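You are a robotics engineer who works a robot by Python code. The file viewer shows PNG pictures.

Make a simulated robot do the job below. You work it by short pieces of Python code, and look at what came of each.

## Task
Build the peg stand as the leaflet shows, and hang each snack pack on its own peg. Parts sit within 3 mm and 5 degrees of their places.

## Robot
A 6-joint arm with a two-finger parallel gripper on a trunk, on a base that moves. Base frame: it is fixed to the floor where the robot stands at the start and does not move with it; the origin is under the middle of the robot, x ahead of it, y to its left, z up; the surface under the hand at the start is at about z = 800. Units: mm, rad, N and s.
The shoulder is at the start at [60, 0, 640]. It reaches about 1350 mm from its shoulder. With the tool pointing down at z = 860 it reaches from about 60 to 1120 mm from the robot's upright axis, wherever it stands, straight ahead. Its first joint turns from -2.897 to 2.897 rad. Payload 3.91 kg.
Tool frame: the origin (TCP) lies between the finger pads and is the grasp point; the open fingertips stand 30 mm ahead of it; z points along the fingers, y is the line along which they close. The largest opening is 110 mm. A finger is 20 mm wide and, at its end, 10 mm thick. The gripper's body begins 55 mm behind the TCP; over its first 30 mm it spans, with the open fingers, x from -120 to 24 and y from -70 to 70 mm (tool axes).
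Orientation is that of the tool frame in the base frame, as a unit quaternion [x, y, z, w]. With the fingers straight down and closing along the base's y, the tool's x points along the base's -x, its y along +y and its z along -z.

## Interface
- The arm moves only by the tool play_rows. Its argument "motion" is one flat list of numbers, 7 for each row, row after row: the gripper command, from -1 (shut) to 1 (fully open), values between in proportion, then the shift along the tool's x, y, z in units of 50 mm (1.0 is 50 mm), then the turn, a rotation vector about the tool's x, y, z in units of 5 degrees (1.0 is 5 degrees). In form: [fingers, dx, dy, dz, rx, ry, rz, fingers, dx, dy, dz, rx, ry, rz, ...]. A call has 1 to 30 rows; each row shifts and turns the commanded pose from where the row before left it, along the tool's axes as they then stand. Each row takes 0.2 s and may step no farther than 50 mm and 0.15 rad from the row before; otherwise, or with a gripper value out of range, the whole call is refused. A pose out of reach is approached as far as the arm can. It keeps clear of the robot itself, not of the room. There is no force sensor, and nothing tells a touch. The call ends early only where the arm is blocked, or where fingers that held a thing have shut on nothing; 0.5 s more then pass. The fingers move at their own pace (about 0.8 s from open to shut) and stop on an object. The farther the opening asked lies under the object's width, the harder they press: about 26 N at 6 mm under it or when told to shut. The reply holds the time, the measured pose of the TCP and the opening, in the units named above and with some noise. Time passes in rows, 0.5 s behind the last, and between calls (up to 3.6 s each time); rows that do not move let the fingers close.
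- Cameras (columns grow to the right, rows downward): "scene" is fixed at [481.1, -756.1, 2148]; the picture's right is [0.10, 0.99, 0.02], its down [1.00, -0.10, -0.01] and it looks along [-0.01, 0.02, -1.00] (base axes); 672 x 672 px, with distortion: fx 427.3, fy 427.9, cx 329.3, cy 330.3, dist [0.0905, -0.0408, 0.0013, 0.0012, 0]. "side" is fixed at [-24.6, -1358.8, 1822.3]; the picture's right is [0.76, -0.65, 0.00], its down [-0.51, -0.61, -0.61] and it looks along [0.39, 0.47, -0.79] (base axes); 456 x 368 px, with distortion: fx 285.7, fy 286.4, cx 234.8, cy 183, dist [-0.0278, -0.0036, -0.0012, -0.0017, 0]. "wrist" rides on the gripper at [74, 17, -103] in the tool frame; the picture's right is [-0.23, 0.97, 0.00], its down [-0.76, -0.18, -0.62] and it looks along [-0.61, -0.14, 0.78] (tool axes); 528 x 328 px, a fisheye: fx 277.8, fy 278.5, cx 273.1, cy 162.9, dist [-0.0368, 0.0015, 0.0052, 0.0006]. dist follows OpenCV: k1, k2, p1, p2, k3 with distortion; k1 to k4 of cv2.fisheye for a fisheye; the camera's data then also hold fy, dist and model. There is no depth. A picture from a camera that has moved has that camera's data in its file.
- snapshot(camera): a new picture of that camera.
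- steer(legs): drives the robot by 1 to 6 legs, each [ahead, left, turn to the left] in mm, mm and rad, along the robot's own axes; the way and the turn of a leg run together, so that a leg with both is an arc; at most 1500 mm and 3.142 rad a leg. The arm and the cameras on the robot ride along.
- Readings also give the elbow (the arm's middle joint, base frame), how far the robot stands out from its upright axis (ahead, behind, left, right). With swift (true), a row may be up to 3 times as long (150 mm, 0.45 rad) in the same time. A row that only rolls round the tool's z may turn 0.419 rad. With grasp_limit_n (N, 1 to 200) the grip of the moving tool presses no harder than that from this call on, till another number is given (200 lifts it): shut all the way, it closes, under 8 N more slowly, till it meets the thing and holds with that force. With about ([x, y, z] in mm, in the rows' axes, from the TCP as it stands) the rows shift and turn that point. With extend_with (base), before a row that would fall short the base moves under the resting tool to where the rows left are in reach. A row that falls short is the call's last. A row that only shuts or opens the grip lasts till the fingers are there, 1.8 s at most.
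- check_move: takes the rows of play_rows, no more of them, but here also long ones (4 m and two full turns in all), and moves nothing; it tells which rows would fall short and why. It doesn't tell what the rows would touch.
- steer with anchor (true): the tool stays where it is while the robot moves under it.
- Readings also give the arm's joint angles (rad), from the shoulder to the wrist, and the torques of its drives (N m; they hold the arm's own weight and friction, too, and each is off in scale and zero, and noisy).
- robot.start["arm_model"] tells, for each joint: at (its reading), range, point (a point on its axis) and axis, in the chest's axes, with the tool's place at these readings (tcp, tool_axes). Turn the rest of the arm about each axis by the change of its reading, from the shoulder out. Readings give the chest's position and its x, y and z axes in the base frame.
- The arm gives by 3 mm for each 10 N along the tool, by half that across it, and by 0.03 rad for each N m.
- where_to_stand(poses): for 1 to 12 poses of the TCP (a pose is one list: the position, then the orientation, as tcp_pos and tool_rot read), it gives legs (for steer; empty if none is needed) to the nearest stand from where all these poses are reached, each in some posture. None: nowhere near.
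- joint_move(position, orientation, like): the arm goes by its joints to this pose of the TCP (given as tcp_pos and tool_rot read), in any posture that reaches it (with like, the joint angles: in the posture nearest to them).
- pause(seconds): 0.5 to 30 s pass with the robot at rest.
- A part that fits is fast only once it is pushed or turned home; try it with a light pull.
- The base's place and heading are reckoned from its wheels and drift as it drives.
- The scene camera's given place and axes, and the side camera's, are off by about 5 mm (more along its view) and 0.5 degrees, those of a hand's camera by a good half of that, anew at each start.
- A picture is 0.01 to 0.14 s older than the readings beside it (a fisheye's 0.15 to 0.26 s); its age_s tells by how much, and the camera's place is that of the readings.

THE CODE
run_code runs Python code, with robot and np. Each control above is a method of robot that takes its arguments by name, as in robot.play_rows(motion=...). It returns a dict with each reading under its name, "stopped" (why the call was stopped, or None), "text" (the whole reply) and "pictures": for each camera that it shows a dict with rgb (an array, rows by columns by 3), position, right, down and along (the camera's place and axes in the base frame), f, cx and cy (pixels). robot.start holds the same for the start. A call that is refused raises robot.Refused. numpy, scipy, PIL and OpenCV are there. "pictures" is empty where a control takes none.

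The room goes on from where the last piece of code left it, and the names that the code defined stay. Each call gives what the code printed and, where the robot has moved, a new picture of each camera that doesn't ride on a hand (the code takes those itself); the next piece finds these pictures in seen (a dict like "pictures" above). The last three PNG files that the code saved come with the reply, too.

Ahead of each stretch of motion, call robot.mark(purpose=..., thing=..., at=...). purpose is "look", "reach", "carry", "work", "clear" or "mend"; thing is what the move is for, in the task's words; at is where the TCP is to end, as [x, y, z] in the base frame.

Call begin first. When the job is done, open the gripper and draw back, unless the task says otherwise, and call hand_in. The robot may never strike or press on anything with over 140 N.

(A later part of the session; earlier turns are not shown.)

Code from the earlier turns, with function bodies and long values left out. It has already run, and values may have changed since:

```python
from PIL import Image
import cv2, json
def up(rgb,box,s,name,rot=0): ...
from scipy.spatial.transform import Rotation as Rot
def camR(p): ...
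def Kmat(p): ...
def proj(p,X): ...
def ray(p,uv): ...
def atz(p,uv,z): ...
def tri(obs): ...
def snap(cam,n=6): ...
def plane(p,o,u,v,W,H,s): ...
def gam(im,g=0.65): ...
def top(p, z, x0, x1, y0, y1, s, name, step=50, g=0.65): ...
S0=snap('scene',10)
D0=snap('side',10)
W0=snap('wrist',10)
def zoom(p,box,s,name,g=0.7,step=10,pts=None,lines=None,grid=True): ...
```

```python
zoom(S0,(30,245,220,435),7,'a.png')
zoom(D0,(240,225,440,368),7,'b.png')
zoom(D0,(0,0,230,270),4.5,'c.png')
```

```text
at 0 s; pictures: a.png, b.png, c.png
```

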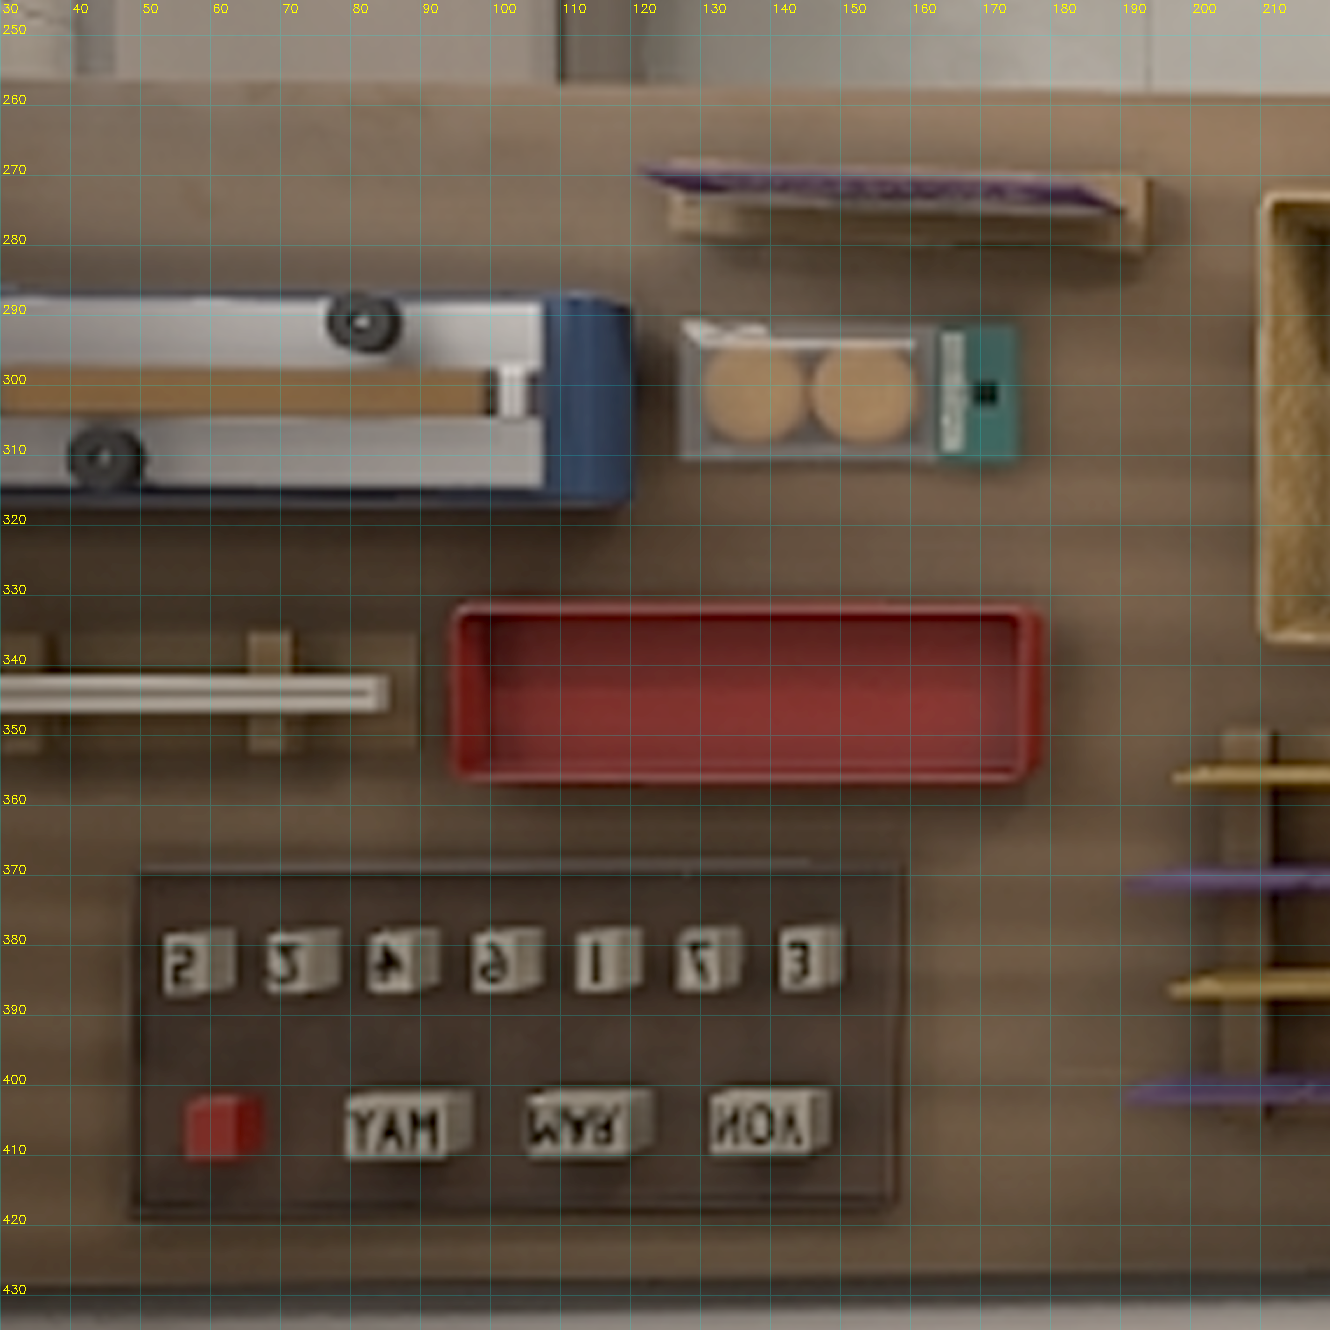

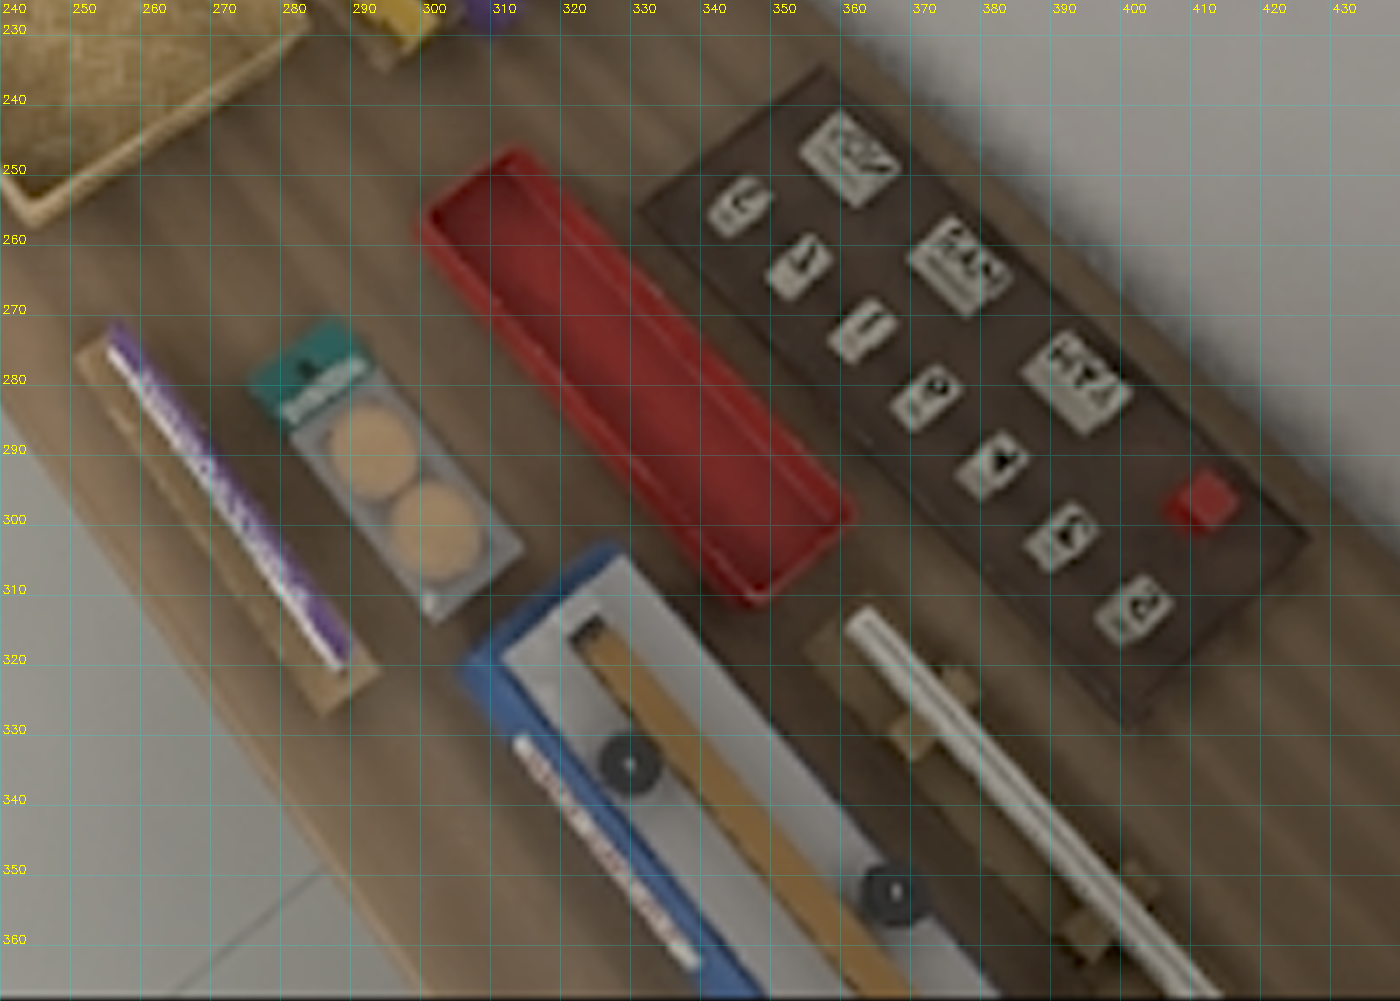

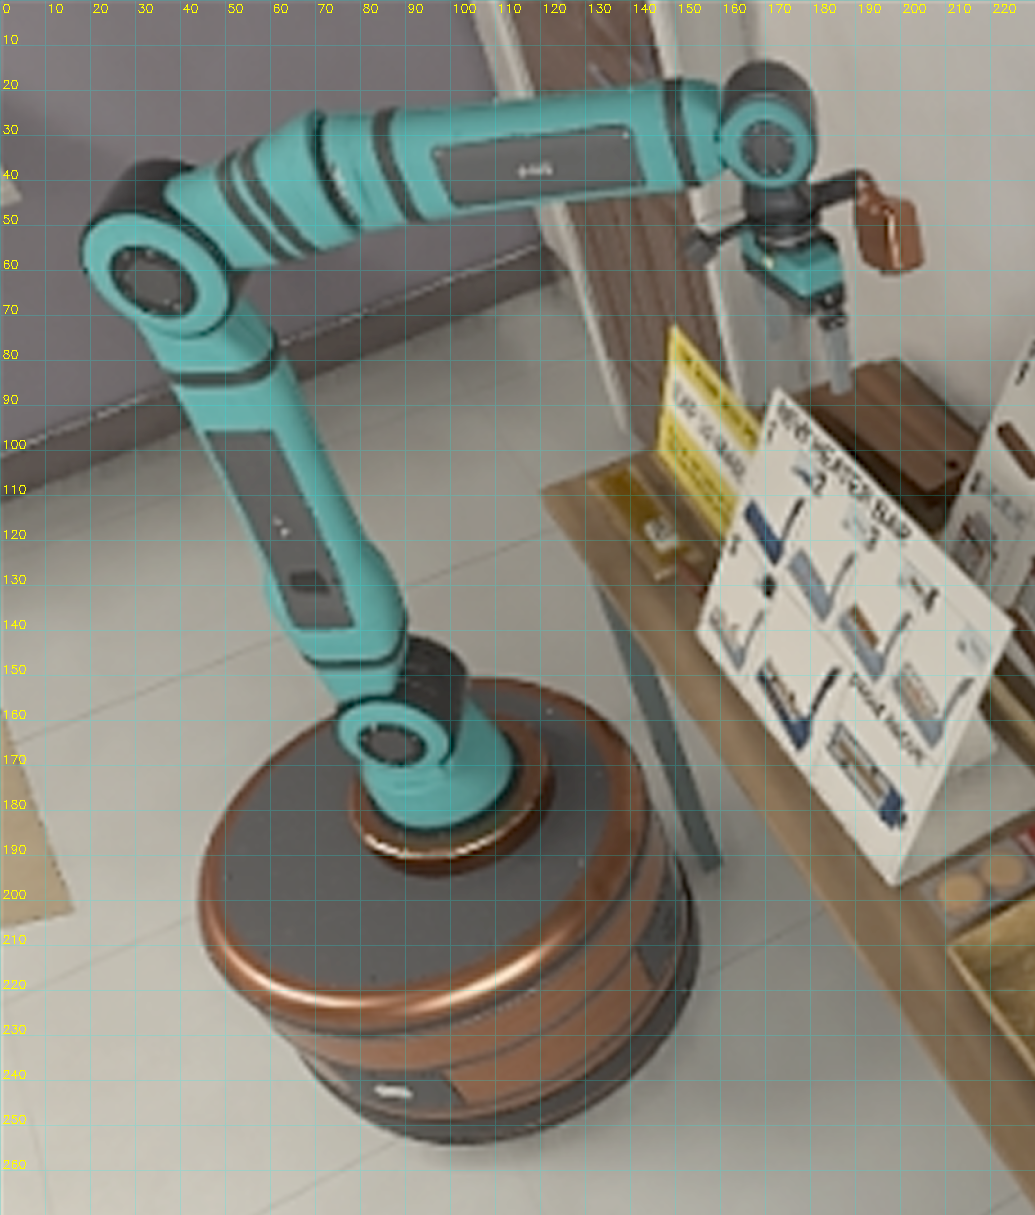

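```python
from scipy.optimize import least_squares
np.set_printoptions(precision=2,suppress=True,linewidth=160)
PICS={'S':S0,'D':D0,'W0':W0}
OBS={
'HLtl':{'S':(497.6,322.3),'D':(172.5,86.2),'W0':(249.8,43)},
'HLbl':{'S':(462.9,275.7),'D':(154.7,140.3)},
'HLbr':{'S':(327.6,277.4),'D':(198.3,196.6)},
'HLtr':{'S':(329.4,324.4),'D':(225.5,138.8)},
'HFl':{'S':(463.4,337.7),'W0':(269.8,27.2)},
'HFr':{'S':(328.4,339.4),'D':(233.8,177)},
'PLtl':{'S':(475.3,430),'D':(230.3,74.3)},
'PLtr':{'S':(306,430.4),'D':(288.5,121),'W0':(32.7,266.9)},
'PLbl':{'S':(444.4,362.4),'W0':(238.4,80.8)},
'PLbr':{'S':(309.3,362.4),'D':(254.7,177.5),'W0':(54,123.6)},
'Ytl':{'S':(607.9,327.1),'D':(149.5,72)},
'Ytr':{'S':(495,324.6),'W0':(296.8,14.4)},
'holeR':{'S':(487.3,400.4),'D':(211.7,103.2),'W0':(322.2,141.8)},
'holeL':{'S':(564.7,393.4),'W0':(445.2,120.6)},
'tipR':{'S':(493,362.9),'W0':(333.8,73)},
'tipM':{'S':(515.6,360.4),'W0':(377.8,70.2)},
'Aten':{'S':(455,346.6),'W0':(252.6,48.6)},
'Bfr':{'S':(479.3,382.9),'W0':(304.8,115.4)},
'Bbr':{'S':(482.6,419.4),'W0':(314.6,169.4)},
'oh':{'S':(289.7,374),'D':(268.7,183),'W0':(46.9,140.4)},
'oc1':{'S':(289.6,390.6),'D':(277.9,177.4)},
'oc2':{'S':(289.4,405.7),'D':(285.3,173.4)},
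'rc1':{'S':(312.4,309.3),'D':(222.7,193)},
'rc2':{'S':(312.7,294),'D':(213.3,198.1)},
'gh':{'S':(170.9,301),'D':(284.1,277.7)},
'gc1':{'S':(153.4,301),'D':(293.3,289.4)},
'gc2':{'S':(137.9,301),'D':(302.1,300.9)},
'k1':{'S':(81.7,291),'D':(329.9,334.1)},
'k2':{'S':(44.7,310.3),'D':(368,352.3)},
'cube':{'S':(60.1,406.4),'D':(413.1,296)},
'cardL':{'S':(185,271.7),'D':(256.7,270.7)},
'cardR':{'S':(121.4,269.6),'D':(290.4,317.9)},
}
def corr(p,c):
    # c: rotvec(3, rad), shift (3, mm) in camera axes
    R=camR(p); q=dict(p); R2=Rot.from_rotvec(c[:3]).as_matrix().T@R
    q['position']=p['position']+R.T@c[3:]; q['right'],q['down'],q['along']=R2
    return q
def BA(verbose=True,extra=None):
    global CS,CD,CW,PT,CP
    names=list(OBS); wn=[k for k in PICS if k[0]=='W']
    X0=np.array([tri([(PICS[k],uv) for k,uv in OBS[n].items()])[0] for n in names])
    sg=np.r_[[.009]*3,5,5,8,[.009]*3,5,5,8,[.005]*3,3,3,3,np.tile([.001]*3+[.4]*3,len(wn))]
    nc=len(sg)
    idx={k:[i for i,n in enumerate(names) if k in OBS[n]] for k in PICS}
    uvs={k:np.array([OBS[names[i]][k] for i in idx[k]]) for k in PICS}
    def cams(x):
        c=x[:nc]*sg; C={'S':corr(PICS['S'],c[:6]),'D':corr(PICS['D'],c[6:12])}
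        for i,k in enumerate(wn): C[k]=corr(PICS[k],c[12:18]+c[18+6*i:24+6*i])
        return C
    def f(x):
        C=cams(x);X=x[nc:].reshape(-1,3);r=[x[:nc]]
        for k in PICS:
            if len(idx[k]): r.append(((proj(C[k],X[idx[k]])-uvs[k])/0.4).ravel())
        if extra: r.append(extra(dict(zip(names,X)),x[:nc]*sg))
        return np.concatenate(r)
    s=least_squares(f,np.r_[np.zeros(nc),X0.ravel()],loss='soft_l1',f_scale=2)
    c=s.x[:nc]*sg;CS,CD,CW=c[:6],c[6:12],c[12:18];CP=cams(s.x);PT=dict(zip(names,s.x[nc:].reshape(-1,3)))
    sd=np.sqrt(np.diag(np.linalg.inv(s.jac.T@s.jac)))
    for n,v in(('S',CS),('D',CD),('W',CW)):print(n,np.degrees(v[:3]),v[3:])
    print('W sd',np.degrees((sd[:nc]*sg)[12:15]),(sd[:nc]*sg)[15:18])
    if verbose:
        for i,n in enumerate(names):
            if verbose is True or n in verbose: print(n,PT[n].round(1),'sd',sd[nc+3*i:nc+3*i+3].round(1),{k:np.round(proj(CP[k],PT[n])-uv,1).tolist() for k,uv in OBS[n].items()})
BA()
```

```text
S [ 0.17 -0.2   0.02] [-2.92  2.03  8.05]
D [-0.15  0.06  0.19] [-0.42  1.53 -1.45]
W [-0.19 -0.1  -0.18] [ 1.34  0.41 -1.25]
W sd [0.24 0.22 0.21] [2.95 2.79 2.89]
HLtl [ 493.  -316.5 1064.4] sd [3.  3.1 3.9] {'S': [0.1, 0.1], 'D': [0.5, -0.2], 'W0': [-0.0, -0.1]}
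HLbl [ 341.2 -304.3  812.7] sd [3.6 4.1 6.1] {'S': [-0.0, 0.0], 'D': [-0.0, -0.0]}
HLbr [ 305.7 -722.5  810.2] sd [3.8 3.9 5.4] {'S': [-0.1, 0.2], 'D': [-0.4, -0.0]}
HLtr [ 457.2 -736.  1065.8] sd [3.2 3.4 4.1] {'S': [-0.0, 0.0], 'D': [-0.0, -0.0]}
HFl [ 532.6 -320.1  807.7] sd [3.6 3.5 5.8] {'S': [0.0, 0.1], 'W0': [-0.0, -0.0]}
HFr [ 496.8 -737.8  804.4] sd [3.8 3.9 5.6] {'S': [0.1, -0.1], 'D': [0.2, -0.0]}
PLtl [ 756.6 -397.7 1054.7] sd [3.9 3.7 5.2] {'S': [-0.2, 0.3], 'D': [-1.1, -0.0]}
PLtr [ 713.9 -820.1 1066.2] sd [3.6 3.7 3.8] {'S': [-0.1, 0.0], 'D': [-0.1, -0.2], 'W0': [0.1, -0.1]}
PLbl [ 603.3 -386.2  807.9] sd [3.7 3.5 5.1] {'S': [0.1, 0.1], 'W0': [-0.0, -0.0]}
PLbr [ 562.8 -803.9  808.3] sd [3.8 4.  4.6] {'S': [0.1, 0.1], 'D': [-0.1, 0.2], 'W0': [-0.1, 0.1]}
Ytl [534.8  13.  965.3] sd [3.8 5.6 6.6] {'S': [-0.0, 0.0], 'D': [-0.1, -0.0]}
Ytr [ 497.6 -286.   970.3] sd [3.2 3.3 5.4] {'S': [-0.2, -0.5], 'W0': [0.1, 0.1]}
holeR [ 726.3 -277.7  833.6] sd [4.2 3.7 5. ] {'S': [-0.0, -0.1], 'D': [0.2, 0.0], 'W0': [0.1, 0.0]}
holeL [726.6 -47.2 832.3] sd [4.5 4.8 5.6] {'S': [-0.1, 0.0], 'W0': [0.1, -0.0]}
tipR [ 617.3 -242.6  818.8] sd [4.  3.8 6.1] {'S': [-0.0, -0.0], 'W0': [0.0, 0.0]}
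tipM [ 615.  -179.8  837.7] sd [4.1 4.2 6.7] {'S': [0.9, 0.2], 'W0': [-0.3, -0.1]}
Aten [ 557.  -350.9  814.7] sd [3.6 3.5 5.3] {'S': [-0.0, -0.0], 'W0': [0.0, 0.0]}
Bfr [ 670.9 -297.5  835.8] sd [4.  3.6 5.3] {'S': [-0.4, -0.3], 'W0': [0.2, 0.1]}
Bbr [ 782.1 -298.1  833.3] sd [4.4 3.8 5. ] {'S': [-0.0, -0.0], 'W0': [0.0, 0.0]}
oh [ 592.3 -867.3  805.8] sd [4.  4.2 4.7] {'S': [0.3, -0.0], 'D': [0.3, 0.2], 'W0': [-0.1, 0.0]}
oc1 [ 642.5 -872.9  811.9] sd [4.2 4.2 5.7] {'S': [-0.0, 0.0], 'D': [-0.0, 0.0]}
oc2 [ 688.6 -877.8  808.5] sd [4.4 4.3 5.9] {'S': [0.1, -0.1], 'D': [0.3, -0.0]}
rc1 [ 399.  -778.4  811.6] sd [3.8 3.9 5.4] {'S': [0.1, -0.1], 'D': [0.2, 0.0]}
rc2 [ 351.7 -772.8  811.1] sd [3.8 3.9 5.4] {'S': [0.1, -0.1], 'D': [0.2, 0.0]}
gh [  333.  -1207.5   809. ] sd [4.5 5.2 5.8] {'S': [-0.1, 0.1], 'D': [-0.2, 0.0]}
gc1 [  327.8 -1258.1   810.7] sd [4.6 5.4 5.9] {'S': [0.1, -0.1], 'D': [0.1, -0.0]}
gc2 [  323.1 -1304.4   808.5] sd [4.8 5.6 6.1] {'S': [0.1, -0.2], 'D': [0.2, -0.0]}
k1 [  289.2 -1427.3   879.2] sd [4.9 6.1 6.1] {'S': [0.0, -0.0], 'D': [0.0, -0.0]}
k2 [  334.6 -1531.5   880. ] sd [5.1 6.6 6.4] {'S': [0.0, -0.0], 'D': [0.0, -0.0]}
cube [  614.8 -1545.1   827.5] sd [5.6 6.9 6.7] {'S': [-0.1, 0.1], 'D': [-0.2, 0.0]}
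cardL [  258.1 -1138.7   869. ] sd [4.3 4.8 5.3] {'S': [-0.1, 0.1], 'D': [-0.2, 0.0]}
cardR [  235.8 -1317.7   868. ] sd [4.7 5.6 5.8] {'S': [-0.0, 0.0], 'D': [-0.0, 0.0]}
at 0 s; pictures: none, as the robot has not moved
```

```python
AM=robot.start['arm_model']
q0=np.array(AM['at']);AX=np.array(AM['axis']);AP=np.array(AM['point']);RNG=np.array(AM['range'])
def rv(v): return cv2.Rodrigues(np.asarray(v,float))[0]
def Rx(d): return rv([np.radians(d),0,0])
def Ry(d): return rv([0,np.radians(d),0])
def Rz(d): return rv([0,0,np.radians(d)])
CH0=(np.array(robot.start['chest position']),np.array(robot.start['chest axes']).T)
TA=np.array(AM['tool_axes']).T; U,_,Vt=np.linalg.svd(TA);TA=U@Vt
def fk(q,ch=None):
    ch=ch or CH
    R=ch[1].copy();t=ch[0].copy();fr=[];ax=[];pt=[]
    for i in range(7):
        ax.append(R@AX[i]);pt.append(R@AP[i]+t)
        if i!=2:
            Ri=rv(AX[i]/np.linalg.norm(AX[i])*(q[i]-q0[i])); t=t+R@(AP[i]-Ri@AP[i]);R=R@Ri
        fr.append((R,t))
    return R@np.array(AM['tcp'])+t,R@TA,np.array(pt),np.array(ax)
CH=CH0
p,R,pt,ax=fk(q0);print(p,R,pt)
def boxl(lo,hi,R=np.eye(3),t=np.zeros(3)):
    c=np.array([[x,y,z] for x in(lo[0],hi[0]) for y in (lo[1],hi[1]) for z in (lo[2],hi[2])],float)@R.T+t
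    return [(c[i],c[j]) for i in range(8) for j in range(i+1,8) if bin(i^j).count('1')==1]
P0=np.array(robot.start['tcp_pos']);R0=Rot.from_quat(robot.start['tool_rot']).as_matrix()
def tl(s,d): 
    X,e=tri([(CP['S'],s),(CP['D'],d)]);return R0.T@(X-P0),e
print('cam',tl((536,299.5),(155,55)))
print('bracket end',tl((542,383),(191.5,39)))
print('copper ctr',tl((522,387),(197.5,52.5)))
print('cap',tl((533,330),(170.7,33)))
print('finger',tl((476,341),(186.5,87)))
HB=[((-125,-45,-140),(-80,45,-80)),((-100,-12,-165),(0,12,-135)),((-24,-62,-110),(24,62,-55)),((60,0,-122),(95,36,-90)),((-10,55,-55),(10,70,30)),((-10,-70,-55),(10,-55,30))]
L=sum([boxl(a,b,R0,P0) for a,b in HB],[])
L2=[(pt[1],pt[3]),(pt[3],pt[4]),(pt[4],pt[5]),(pt[5]-ax[5]*60,pt[5]+ax[5]*60)]
zoom(CP['S'],(460,280,600,410),7,'a.png',lines=L+L2,grid=False)
zoom(CP['D'],(130,5,230,100),10,'b.png',lines=L+L2,grid=False)
zoom(CP['S'],(380,40,672,380),3,'c.png',lines=L2,grid=False,step=20)
```

```text
[ 533.76 -313.97 1104.21] [[-1. -0.  0.]
 [-0.  1. -0.]
 [-0. -0. -1.]] [[  59.93   -0.45  491.  ]
 [  59.9    -0.4   641.  ]
 [  54.25    3.32  818.72]
 [  79.49  -13.39 1235.15]
 [ 223.43 -108.55 1290.19]
 [ 533.38 -313.57 1309.21]
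 [ 533.5  -313.7  1239.21]]
cam (array([  86.41,   19.31, -115.73]), [array([-0.1,  0.1]), array([-0.1, -0. ])])
bracket end (array([ -88.96,    5.99, -130.34]), [array([ 0.1, -0.1]), array([0.1, 0. ])])
copper ctr (array([-102.78,   -8.93,  -71.59]), [array([ 0.2, -0.3]), array([0.2, 0. ])])
cap (array([  26.32,  -36.77, -205.26]), [array([ 0.3, -0.5]), array([0.3, 0.1])])
finger (array([  5.81, -61.35,  29.35]), [array([ 0.6, -1. ]), array([0.7, 0.1])])
at 0 s; pictures: a.png, b.png, c.png
```

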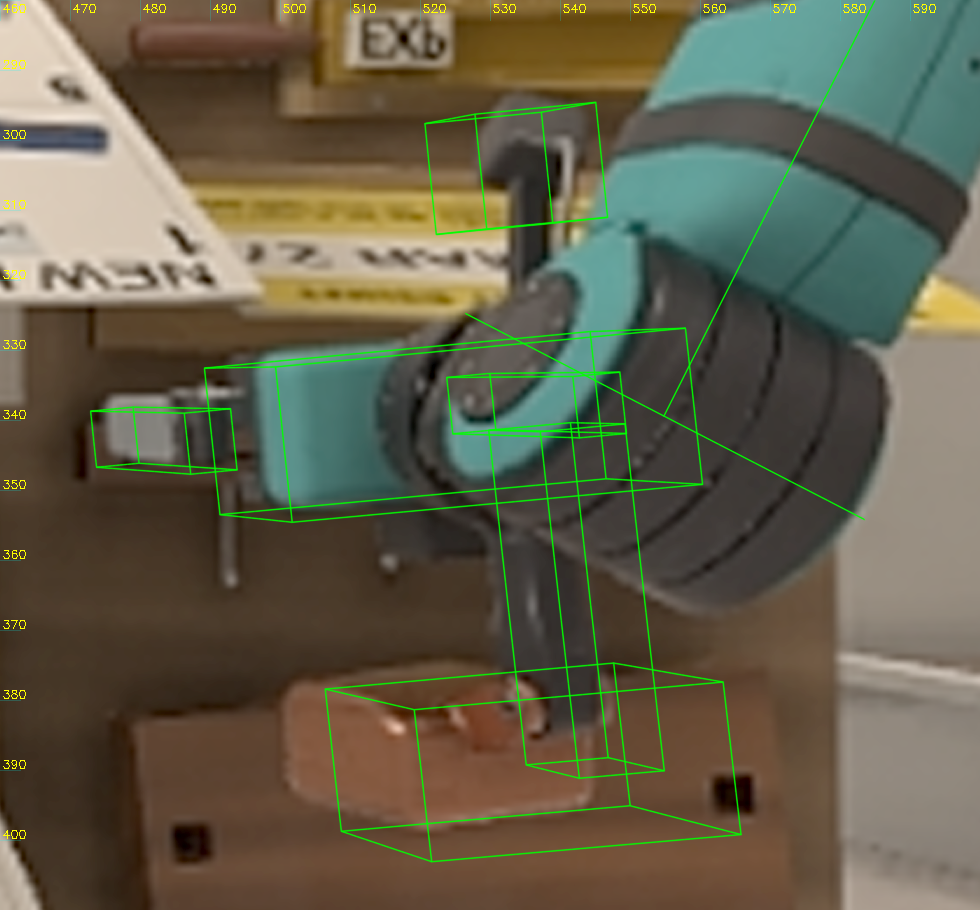

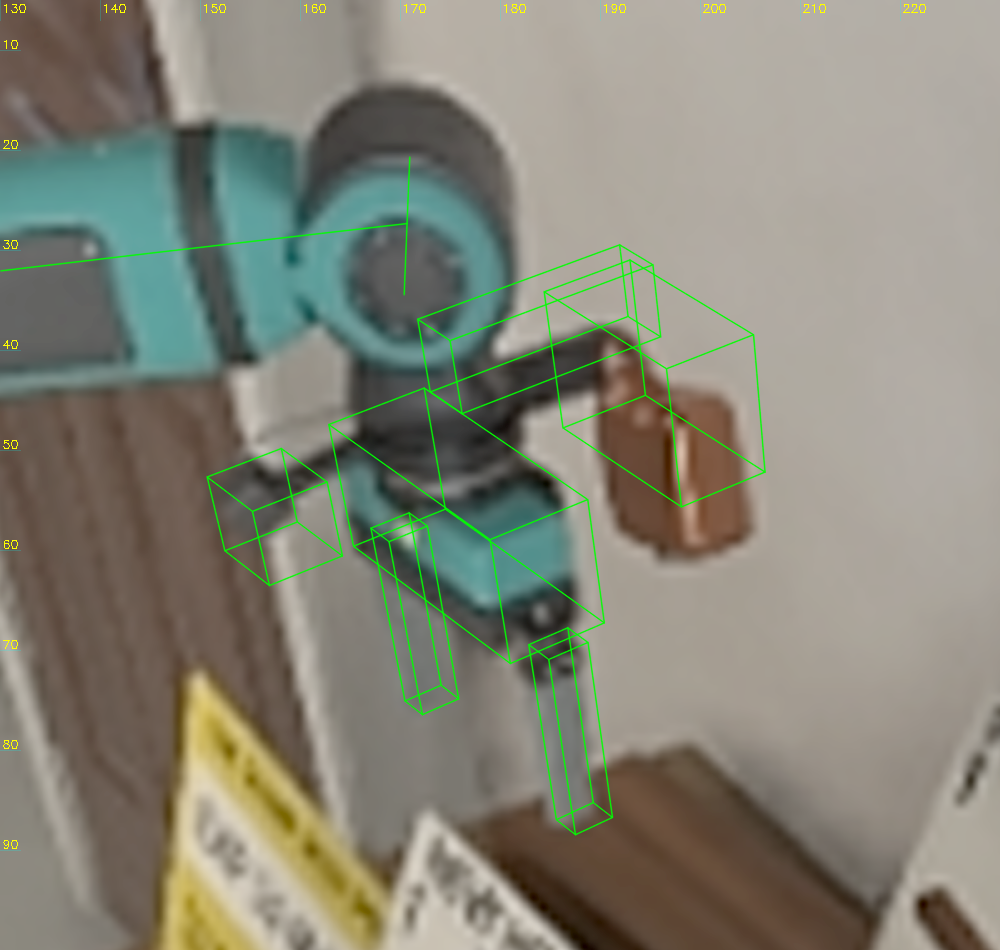

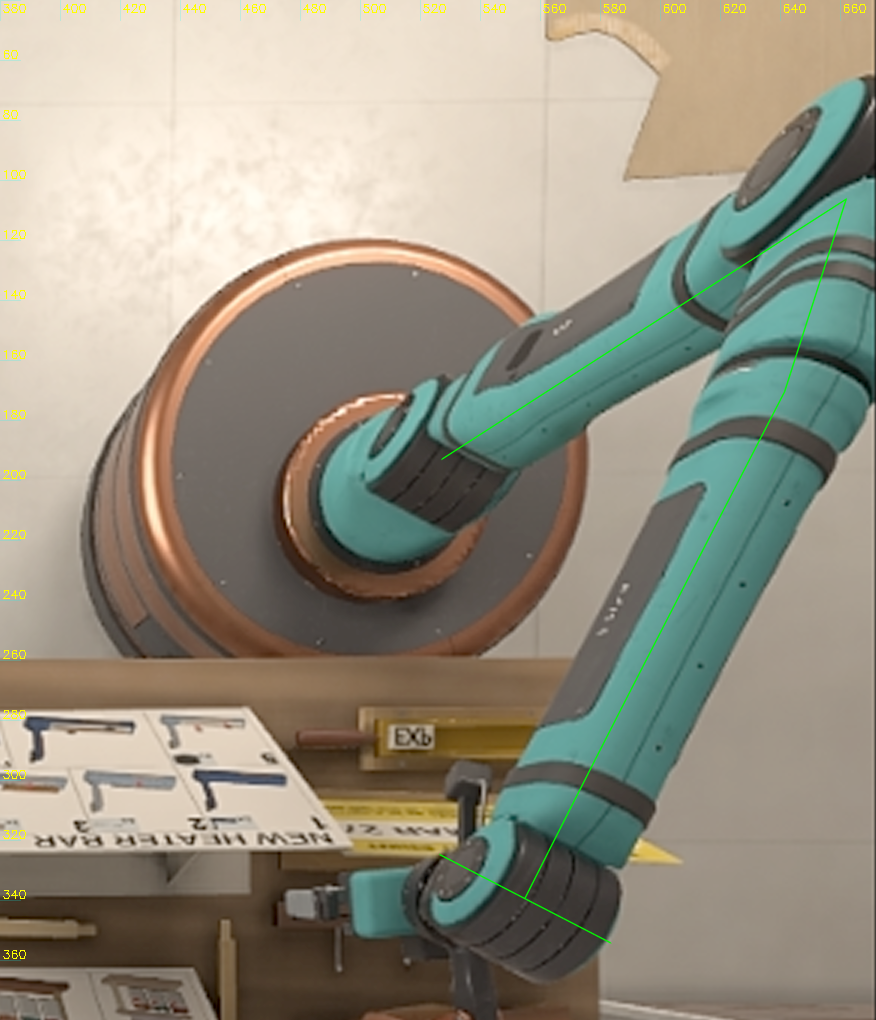

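```python
Wn=dict(W0); Wn['position']=R0.T@(W0['position']-P0)
for k in('right','down','along'):Wn[k]=R0.T@W0[k]
print({k:Wn[k].round(4).tolist() for k in('position','right','down','along')})
def gridim(im,a0,b0,s,da,db,step=10):
    im=gam(im,.8).copy();ov=im.copy()
    for i in range(0,int(im.shape[1]/s)+1,step):
        cv2.line(ov,(int(i*s),0),(int(i*s),im.shape[0]),(0,255,255),1)
        for q in(im,ov):cv2.putText(q,str(a0+da*i),(int(i*s)+2,12),0,.4,(255,255,0),1)
    for i in range(0,int(im.shape[0]/s)+1,step):
        cv2.line(ov,(0,int(i*s)),(im.shape[1],int(i*s)),(0,255,255),1)
        for q in(im,ov):cv2.putText(q,str(b0+db*i),(2,int(i*s)-2),0,.4,(255,255,0),1)
    return cv2.addWeighted(im,.75,ov,.25,0)
a=gridim(plane(Wn,[-30,55,50],[1,0,0],[0,0,-1],60,110,8),-30,50,8,1,-1)
b=gridim(plane(Wn,[-30,-55,50],[1,0,0],[0,0,-1],60,110,8),-30,50,8,1,-1)
c=gridim(plane(Wn,[10,30,50],[0,1,0],[0,0,-1],50,110,8),30,50,8,1,-1)
Image.fromarray(np.hstack([a,b,c])).save('a.png')
top(CP['S'],0,-700,1200,-1500,1200,.55,'b.png',step=100)
top(CP['D'],0,-700,1200,-1500,1200,.55,'c.png',step=100)
v=ray(Wn,[(250,206),(262,204),(273,202)]);print(v,np.degrees(np.arctan2(-v[:,0],v[:,2])))
```

```text
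{'position': [74.7, 16.0956, -102.2324], 'right': [-0.2276, 0.9737, 0.0013], 'down': [-0.7625, -0.1774, -0.6221], 'along': [-0.6055, -0.1426, 0.783]}
[[-0.69 -0.25  0.67]
 [-0.7  -0.21  0.68]
 [-0.71 -0.17  0.69]] [45.84 45.8  45.75]
at 0 s; pictures: a.png, b.png, c.png
```

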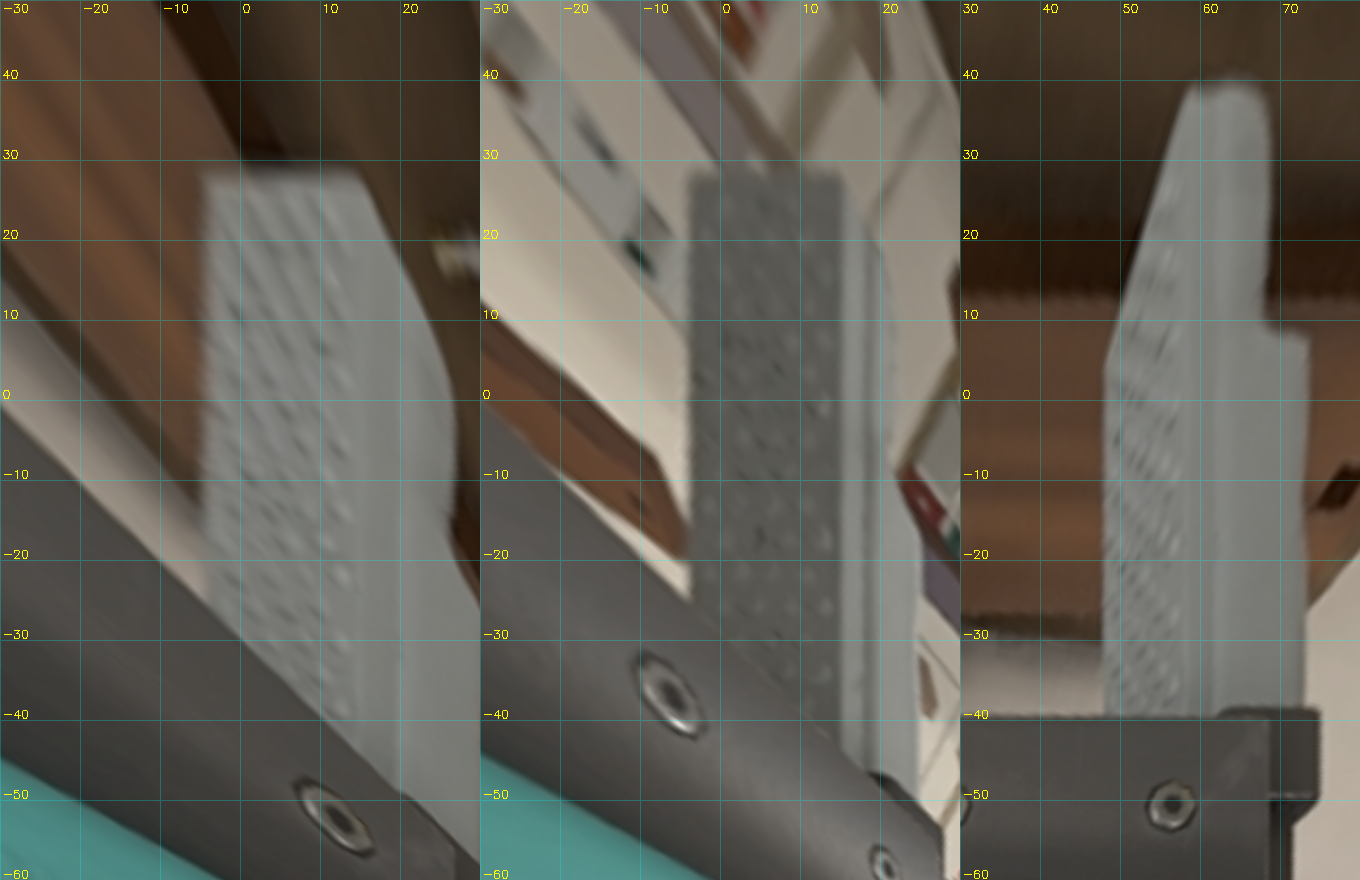

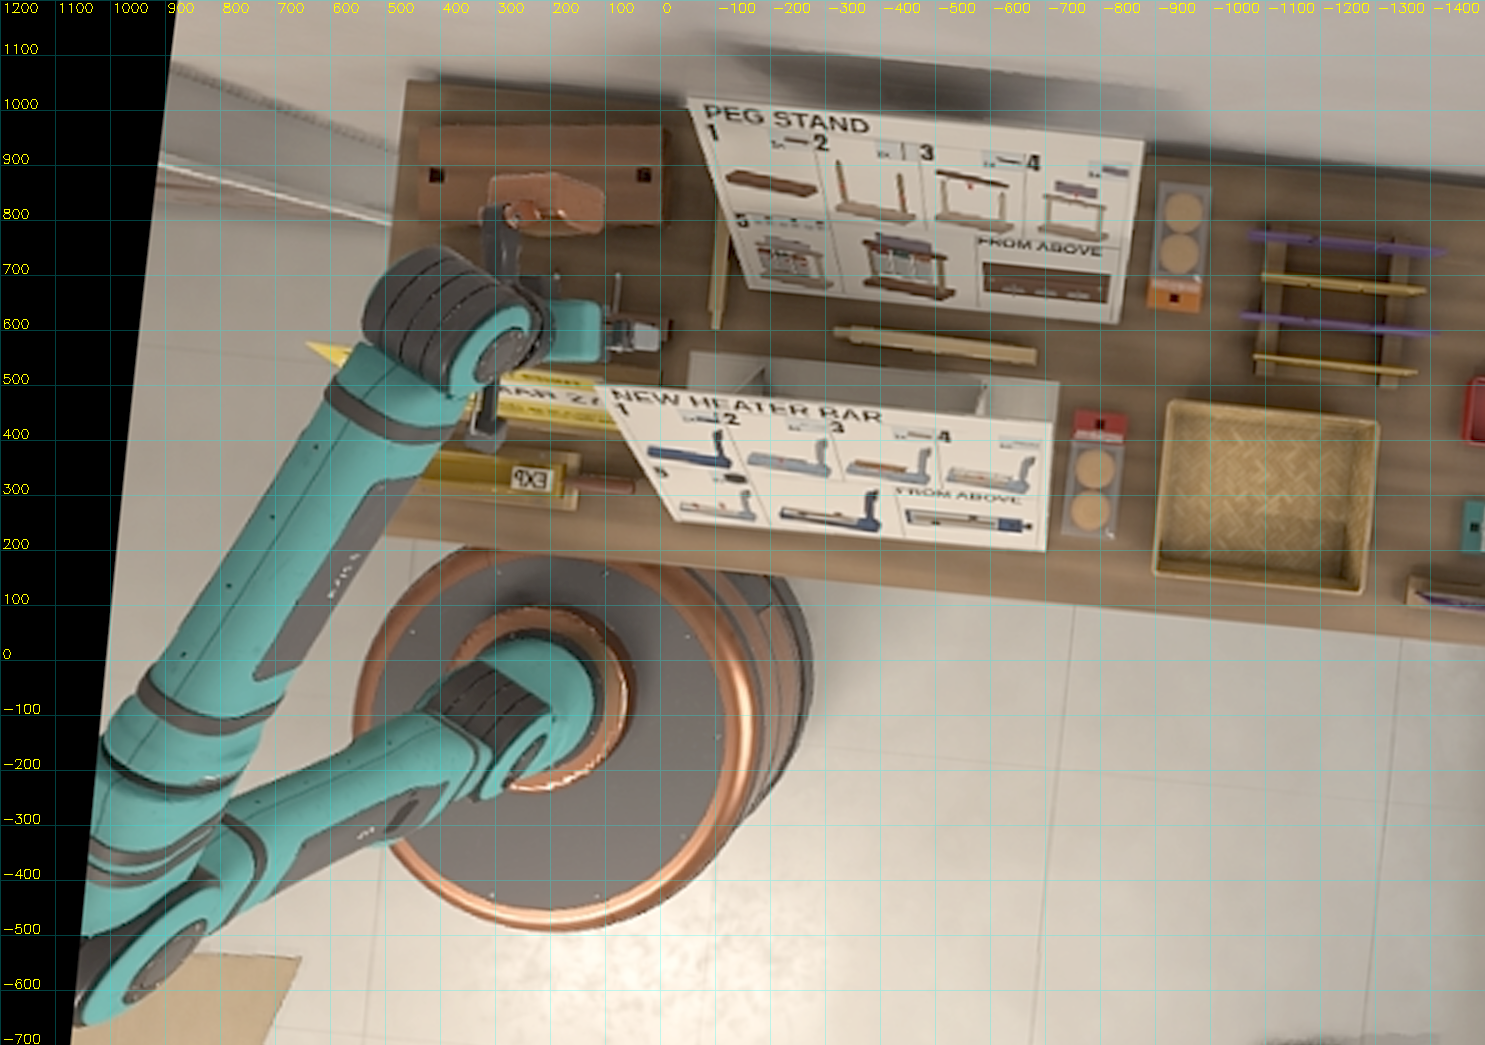

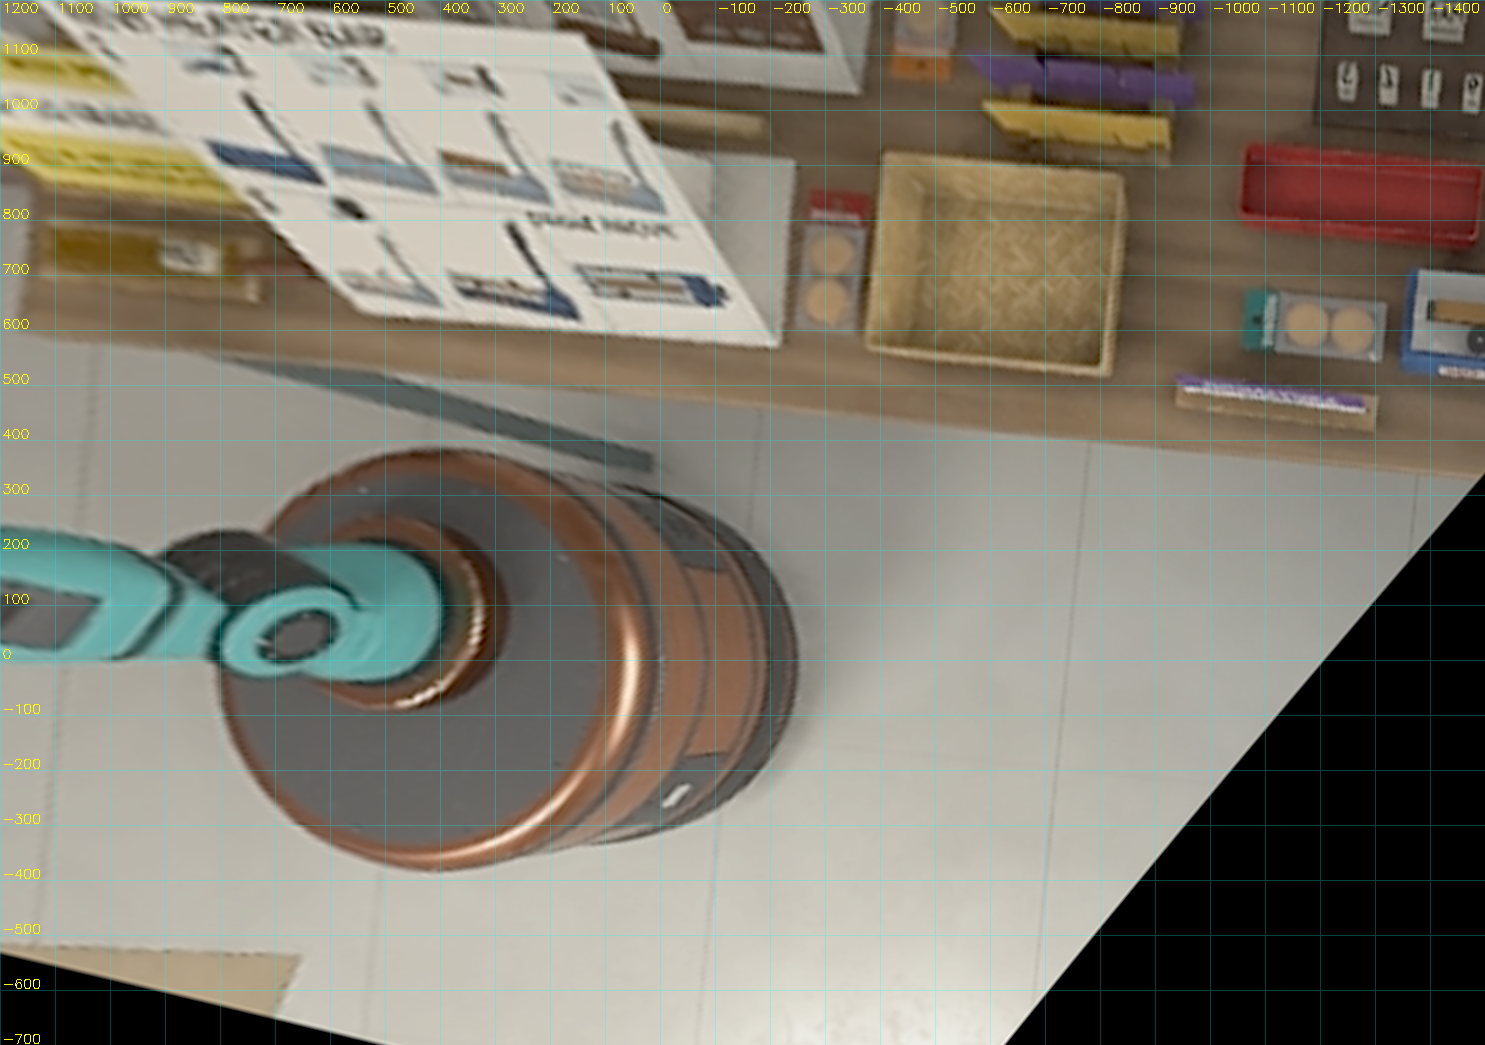

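```python
for i in range(3):
    w=robot.snapshot(camera='wrist');p=w['pictures']['wrist'];print(p['position'],p['along'].tolist(),list(w.keys()))
FP=np.array([[-9.6,55,30],[9.6,55,30],[-9.6,-55,30],[9.6,-55,30.]])
FUV=proj(Wn,[[-4.5,55,28.7],[14.5,55,28.7],[-4,-55,28.5],[15.3,-55,28.5]])
def extra(P,c):
    return ((proj(corr(Wn,c[12:18]),FP)-FUV)/1.0).ravel()
del OBS['tipM']
BA(extra=extra)
Wc=corr(Wn,CW);print(Wc['position'],proj(Wc,FP)-FUV)
top(CP['W0'],817,480,830,-760,40,1.9,'a.png')
top(CP['S'],817,480,830,-760,40,1.9,'b.png')
def vline(obs):
    A=[];b=[]
    for p,uv in obs:
        v=ray(p,uv)[0];n=np.array([-v[1],v[0]]);n/=np.linalg.norm(n);A.append(n);b.append(n@p['position'][:2])
    return np.linalg.lstsq(np.array(A),np.array(b),rcond=None)[:2]
print('frame edge',vline([(CP['S'],(580,374)),(CP['S'],(630,382)),(CP['W0'],(474,50)),(CP['W0'],(527,85)),(CP['D'],(146,10)),(CP['D'],(163,85))]))
print('leg',atz(CP['D'],(158,192),0),'corner',atz(CP['D'],(120,109.2),801),atz(CP['S'],(580.6,427.6),801),atz(CP['S'],[(100,257.5),(300,259.5),(450,259.5),(100,427.5),(250,426)],801))
```

```text
[ 462.5 -297.7 1203.5] [0.6055, -0.1442, -0.7827] ['stopped', 'text', 'taken', 'pictures']
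[ 462.5 -297.7 1203.5] [0.6055, -0.1442, -0.7827] ['stopped', 'text', 'taken', 'pictures']
[ 462.5 -297.7 1203.5] [0.6055, -0.1442, -0.7827] ['stopped', 'text', 'taken', 'pictures']
S [-0.01 -0.3   0.05] [-2.36  3.4   8.94]
D [-0.16  0.23  0.12] [ 1.14  2.14 -0.6 ]
W [-0.29 -0.12 -0.17] [1.74 2.43 3.92]
W sd [0.24 0.21 0.17] [0.69 0.69 0.81]
HLtl [ 498.2 -317.5 1060.7] sd [0.9 0.7 2.6] {'S': [0.1, 0.2], 'D': [0.5, -0.2], 'W0': [-0.0, -0.1]}
HLbl [ 346.5 -305.7  808. ] sd [1.8 2.5 5.2] {'S': [0.0, -0.0], 'D': [0.0, 0.0]}
HLbr [ 310.8 -724.5  806. ] sd [2.3 2.9 4.4] {'S': [-0.1, 0.2], 'D': [-0.4, -0.0]}
HLtr [ 461.8 -737.7 1062.8] sd [1.7 2.6 3.1] {'S': [-0.0, 0.0], 'D': [-0.0, -0.0]}
HFl [ 538.4 -321.2  802.4] sd [1.5 1.2 4.7] {'S': [0.0, 0.1], 'W0': [-0.0, -0.0]}
HFr [ 502.3 -740.   800.7] sd [2.3 2.9 4.5] {'S': [0.1, -0.1], 'D': [0.2, -0.0]}
PLtl [ 762.1 -398.9 1051.7] sd [2.4 2.2 4.1] {'S': [-0.2, 0.3], 'D': [-1.1, -0.0]}
PLtr [ 719.  -822.1 1063.8] sd [2.1 3.  2.3] {'S': [-0.1, 0.0], 'D': [-0.1, -0.2], 'W0': [0.0, -0.1]}
PLbl [ 609.3 -387.7  803.5] sd [1.8 1.5 3.8] {'S': [0.1, 0.1], 'W0': [-0.0, -0.0]}
PLbr [ 568.3 -806.3  804.9] sd [2.2 3.1 2.9] {'S': [0.1, 0.1], 'D': [-0.2, 0.3], 'W0': [-0.1, 0.1]}
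Ytl [540.3  12.4 960.8] sd [2.  4.1 5.6] {'S': [-0.0, 0.1], 'D': [-0.1, -0.0]}
Ytr [ 503.  -286.8  965.7] sd [1.1 0.8 4.5] {'S': [-0.2, -0.5], 'W0': [0.1, 0.1]}
holeR [ 732.7 -278.8  829.6] sd [2.4 1.4 3.6] {'S': [0.1, -0.1], 'D': [0.2, -0.0], 'W0': [-0.0, -0.0]}
holeL [732.5 -48.2 829.1] sd [2.8 2.7 4.4] {'S': [0.1, -0.0], 'W0': [-0.0, 0.0]}
tipR [ 623.5 -243.4  813.9] sd [2.2 1.5 5.1] {'S': [0.0, 0.0], 'W0': [-0.0, -0.0]}
Aten [ 562.8 -352.2  809.9] sd [1.6 1.3 4.1] {'S': [-0.0, -0.0], 'W0': [0.0, 0.0]}
Bfr [ 677.1 -298.6  831.7] sd [2.3 1.3 4. ] {'S': [-0.3, -0.2], 'W0': [0.2, 0.1]}
Bbr [ 788.4 -299.3  829.7] sd [2.7 1.5 3.6] {'S': [0.0, 0.0], 'W0': [-0.0, -0.0]}
oh [ 597.8 -869.9  802.5] sd [2.4 3.4 3.1] {'S': [0.3, -0.0], 'D': [0.3, 0.2], 'W0': [-0.1, 0.0]}
oc1 [ 648.2 -875.6  808.9] sd [2.7 3.4 4.6] {'S': [-0.0, 0.0], 'D': [-0.0, 0.0]}
oc2 [ 694.4 -880.5  805.6] sd [2.9 3.5 4.7] {'S': [0.1, -0.1], 'D': [0.3, -0.0]}
rc1 [ 404.2 -780.6  807.8] sd [2.3 3.1 4.4] {'S': [0.1, -0.1], 'D': [0.2, 0.0]}
rc2 [ 356.8 -775.   807.2] sd [2.3 3.1 4.3] {'S': [0.1, -0.1], 'D': [0.2, 0.0]}
gh [  337.8 -1210.6   805.6] sd [3.4 4.8 4.8] {'S': [-0.1, 0.1], 'D': [-0.2, 0.0]}
gc1 [  332.5 -1261.4   807.4] sd [3.5 5.  4.9] {'S': [0.1, -0.1], 'D': [0.1, -0.0]}
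gc2 [  327.8 -1307.8   805.2] sd [3.6 5.3 5.1] {'S': [0.1, -0.2], 'D': [0.2, -0.0]}
k1 [  293.5 -1430.9   876.2] sd [3.9 5.8 5.2] {'S': [0.0, -0.0], 'D': [0.0, -0.0]}
k2 [  339.  -1535.4   877.2] sd [4.1 6.4 5.5] {'S': [0.0, -0.0], 'D': [0.0, -0.0]}
cube [  620.1 -1549.3   825.4] sd [4.4 6.6 5.7] {'S': [-0.1, 0.1], 'D': [-0.2, 0.0]}
cardL [  262.6 -1141.5   865.6] sd [3.2 4.4 4.3] {'S': [-0.1, 0.1], 'D': [-0.2, 0.0]}
cardR [  240.1 -1320.9   864.7] sd [3.7 5.2 4.9] {'S': [-0.0, 0.0], 'D': [-0.0, 0.0]}
[  70.08   16.8  -100.68] [[-0.25  0.11]
 [-0.22 -0.2 ]
 [ 0.21 -0.02]
 [ 0.33  0.31]]
frame edge (array([782.63, 407.38]), array([16.43]))
leg [364.51  18.42   0.  ] corner [328.58  44.97 801.  ] [845.5    2.01 801.  ] [[  185.85 -1407.74   801.  ]
 [  245.68  -804.33   801.  ]
 [  291.57  -338.19   801.  ]
 [  698.43 -1454.23   801.  ]
 [  744.69 -1007.95   801.  ]]
at 0 s; pictures: a.png, b.png
```

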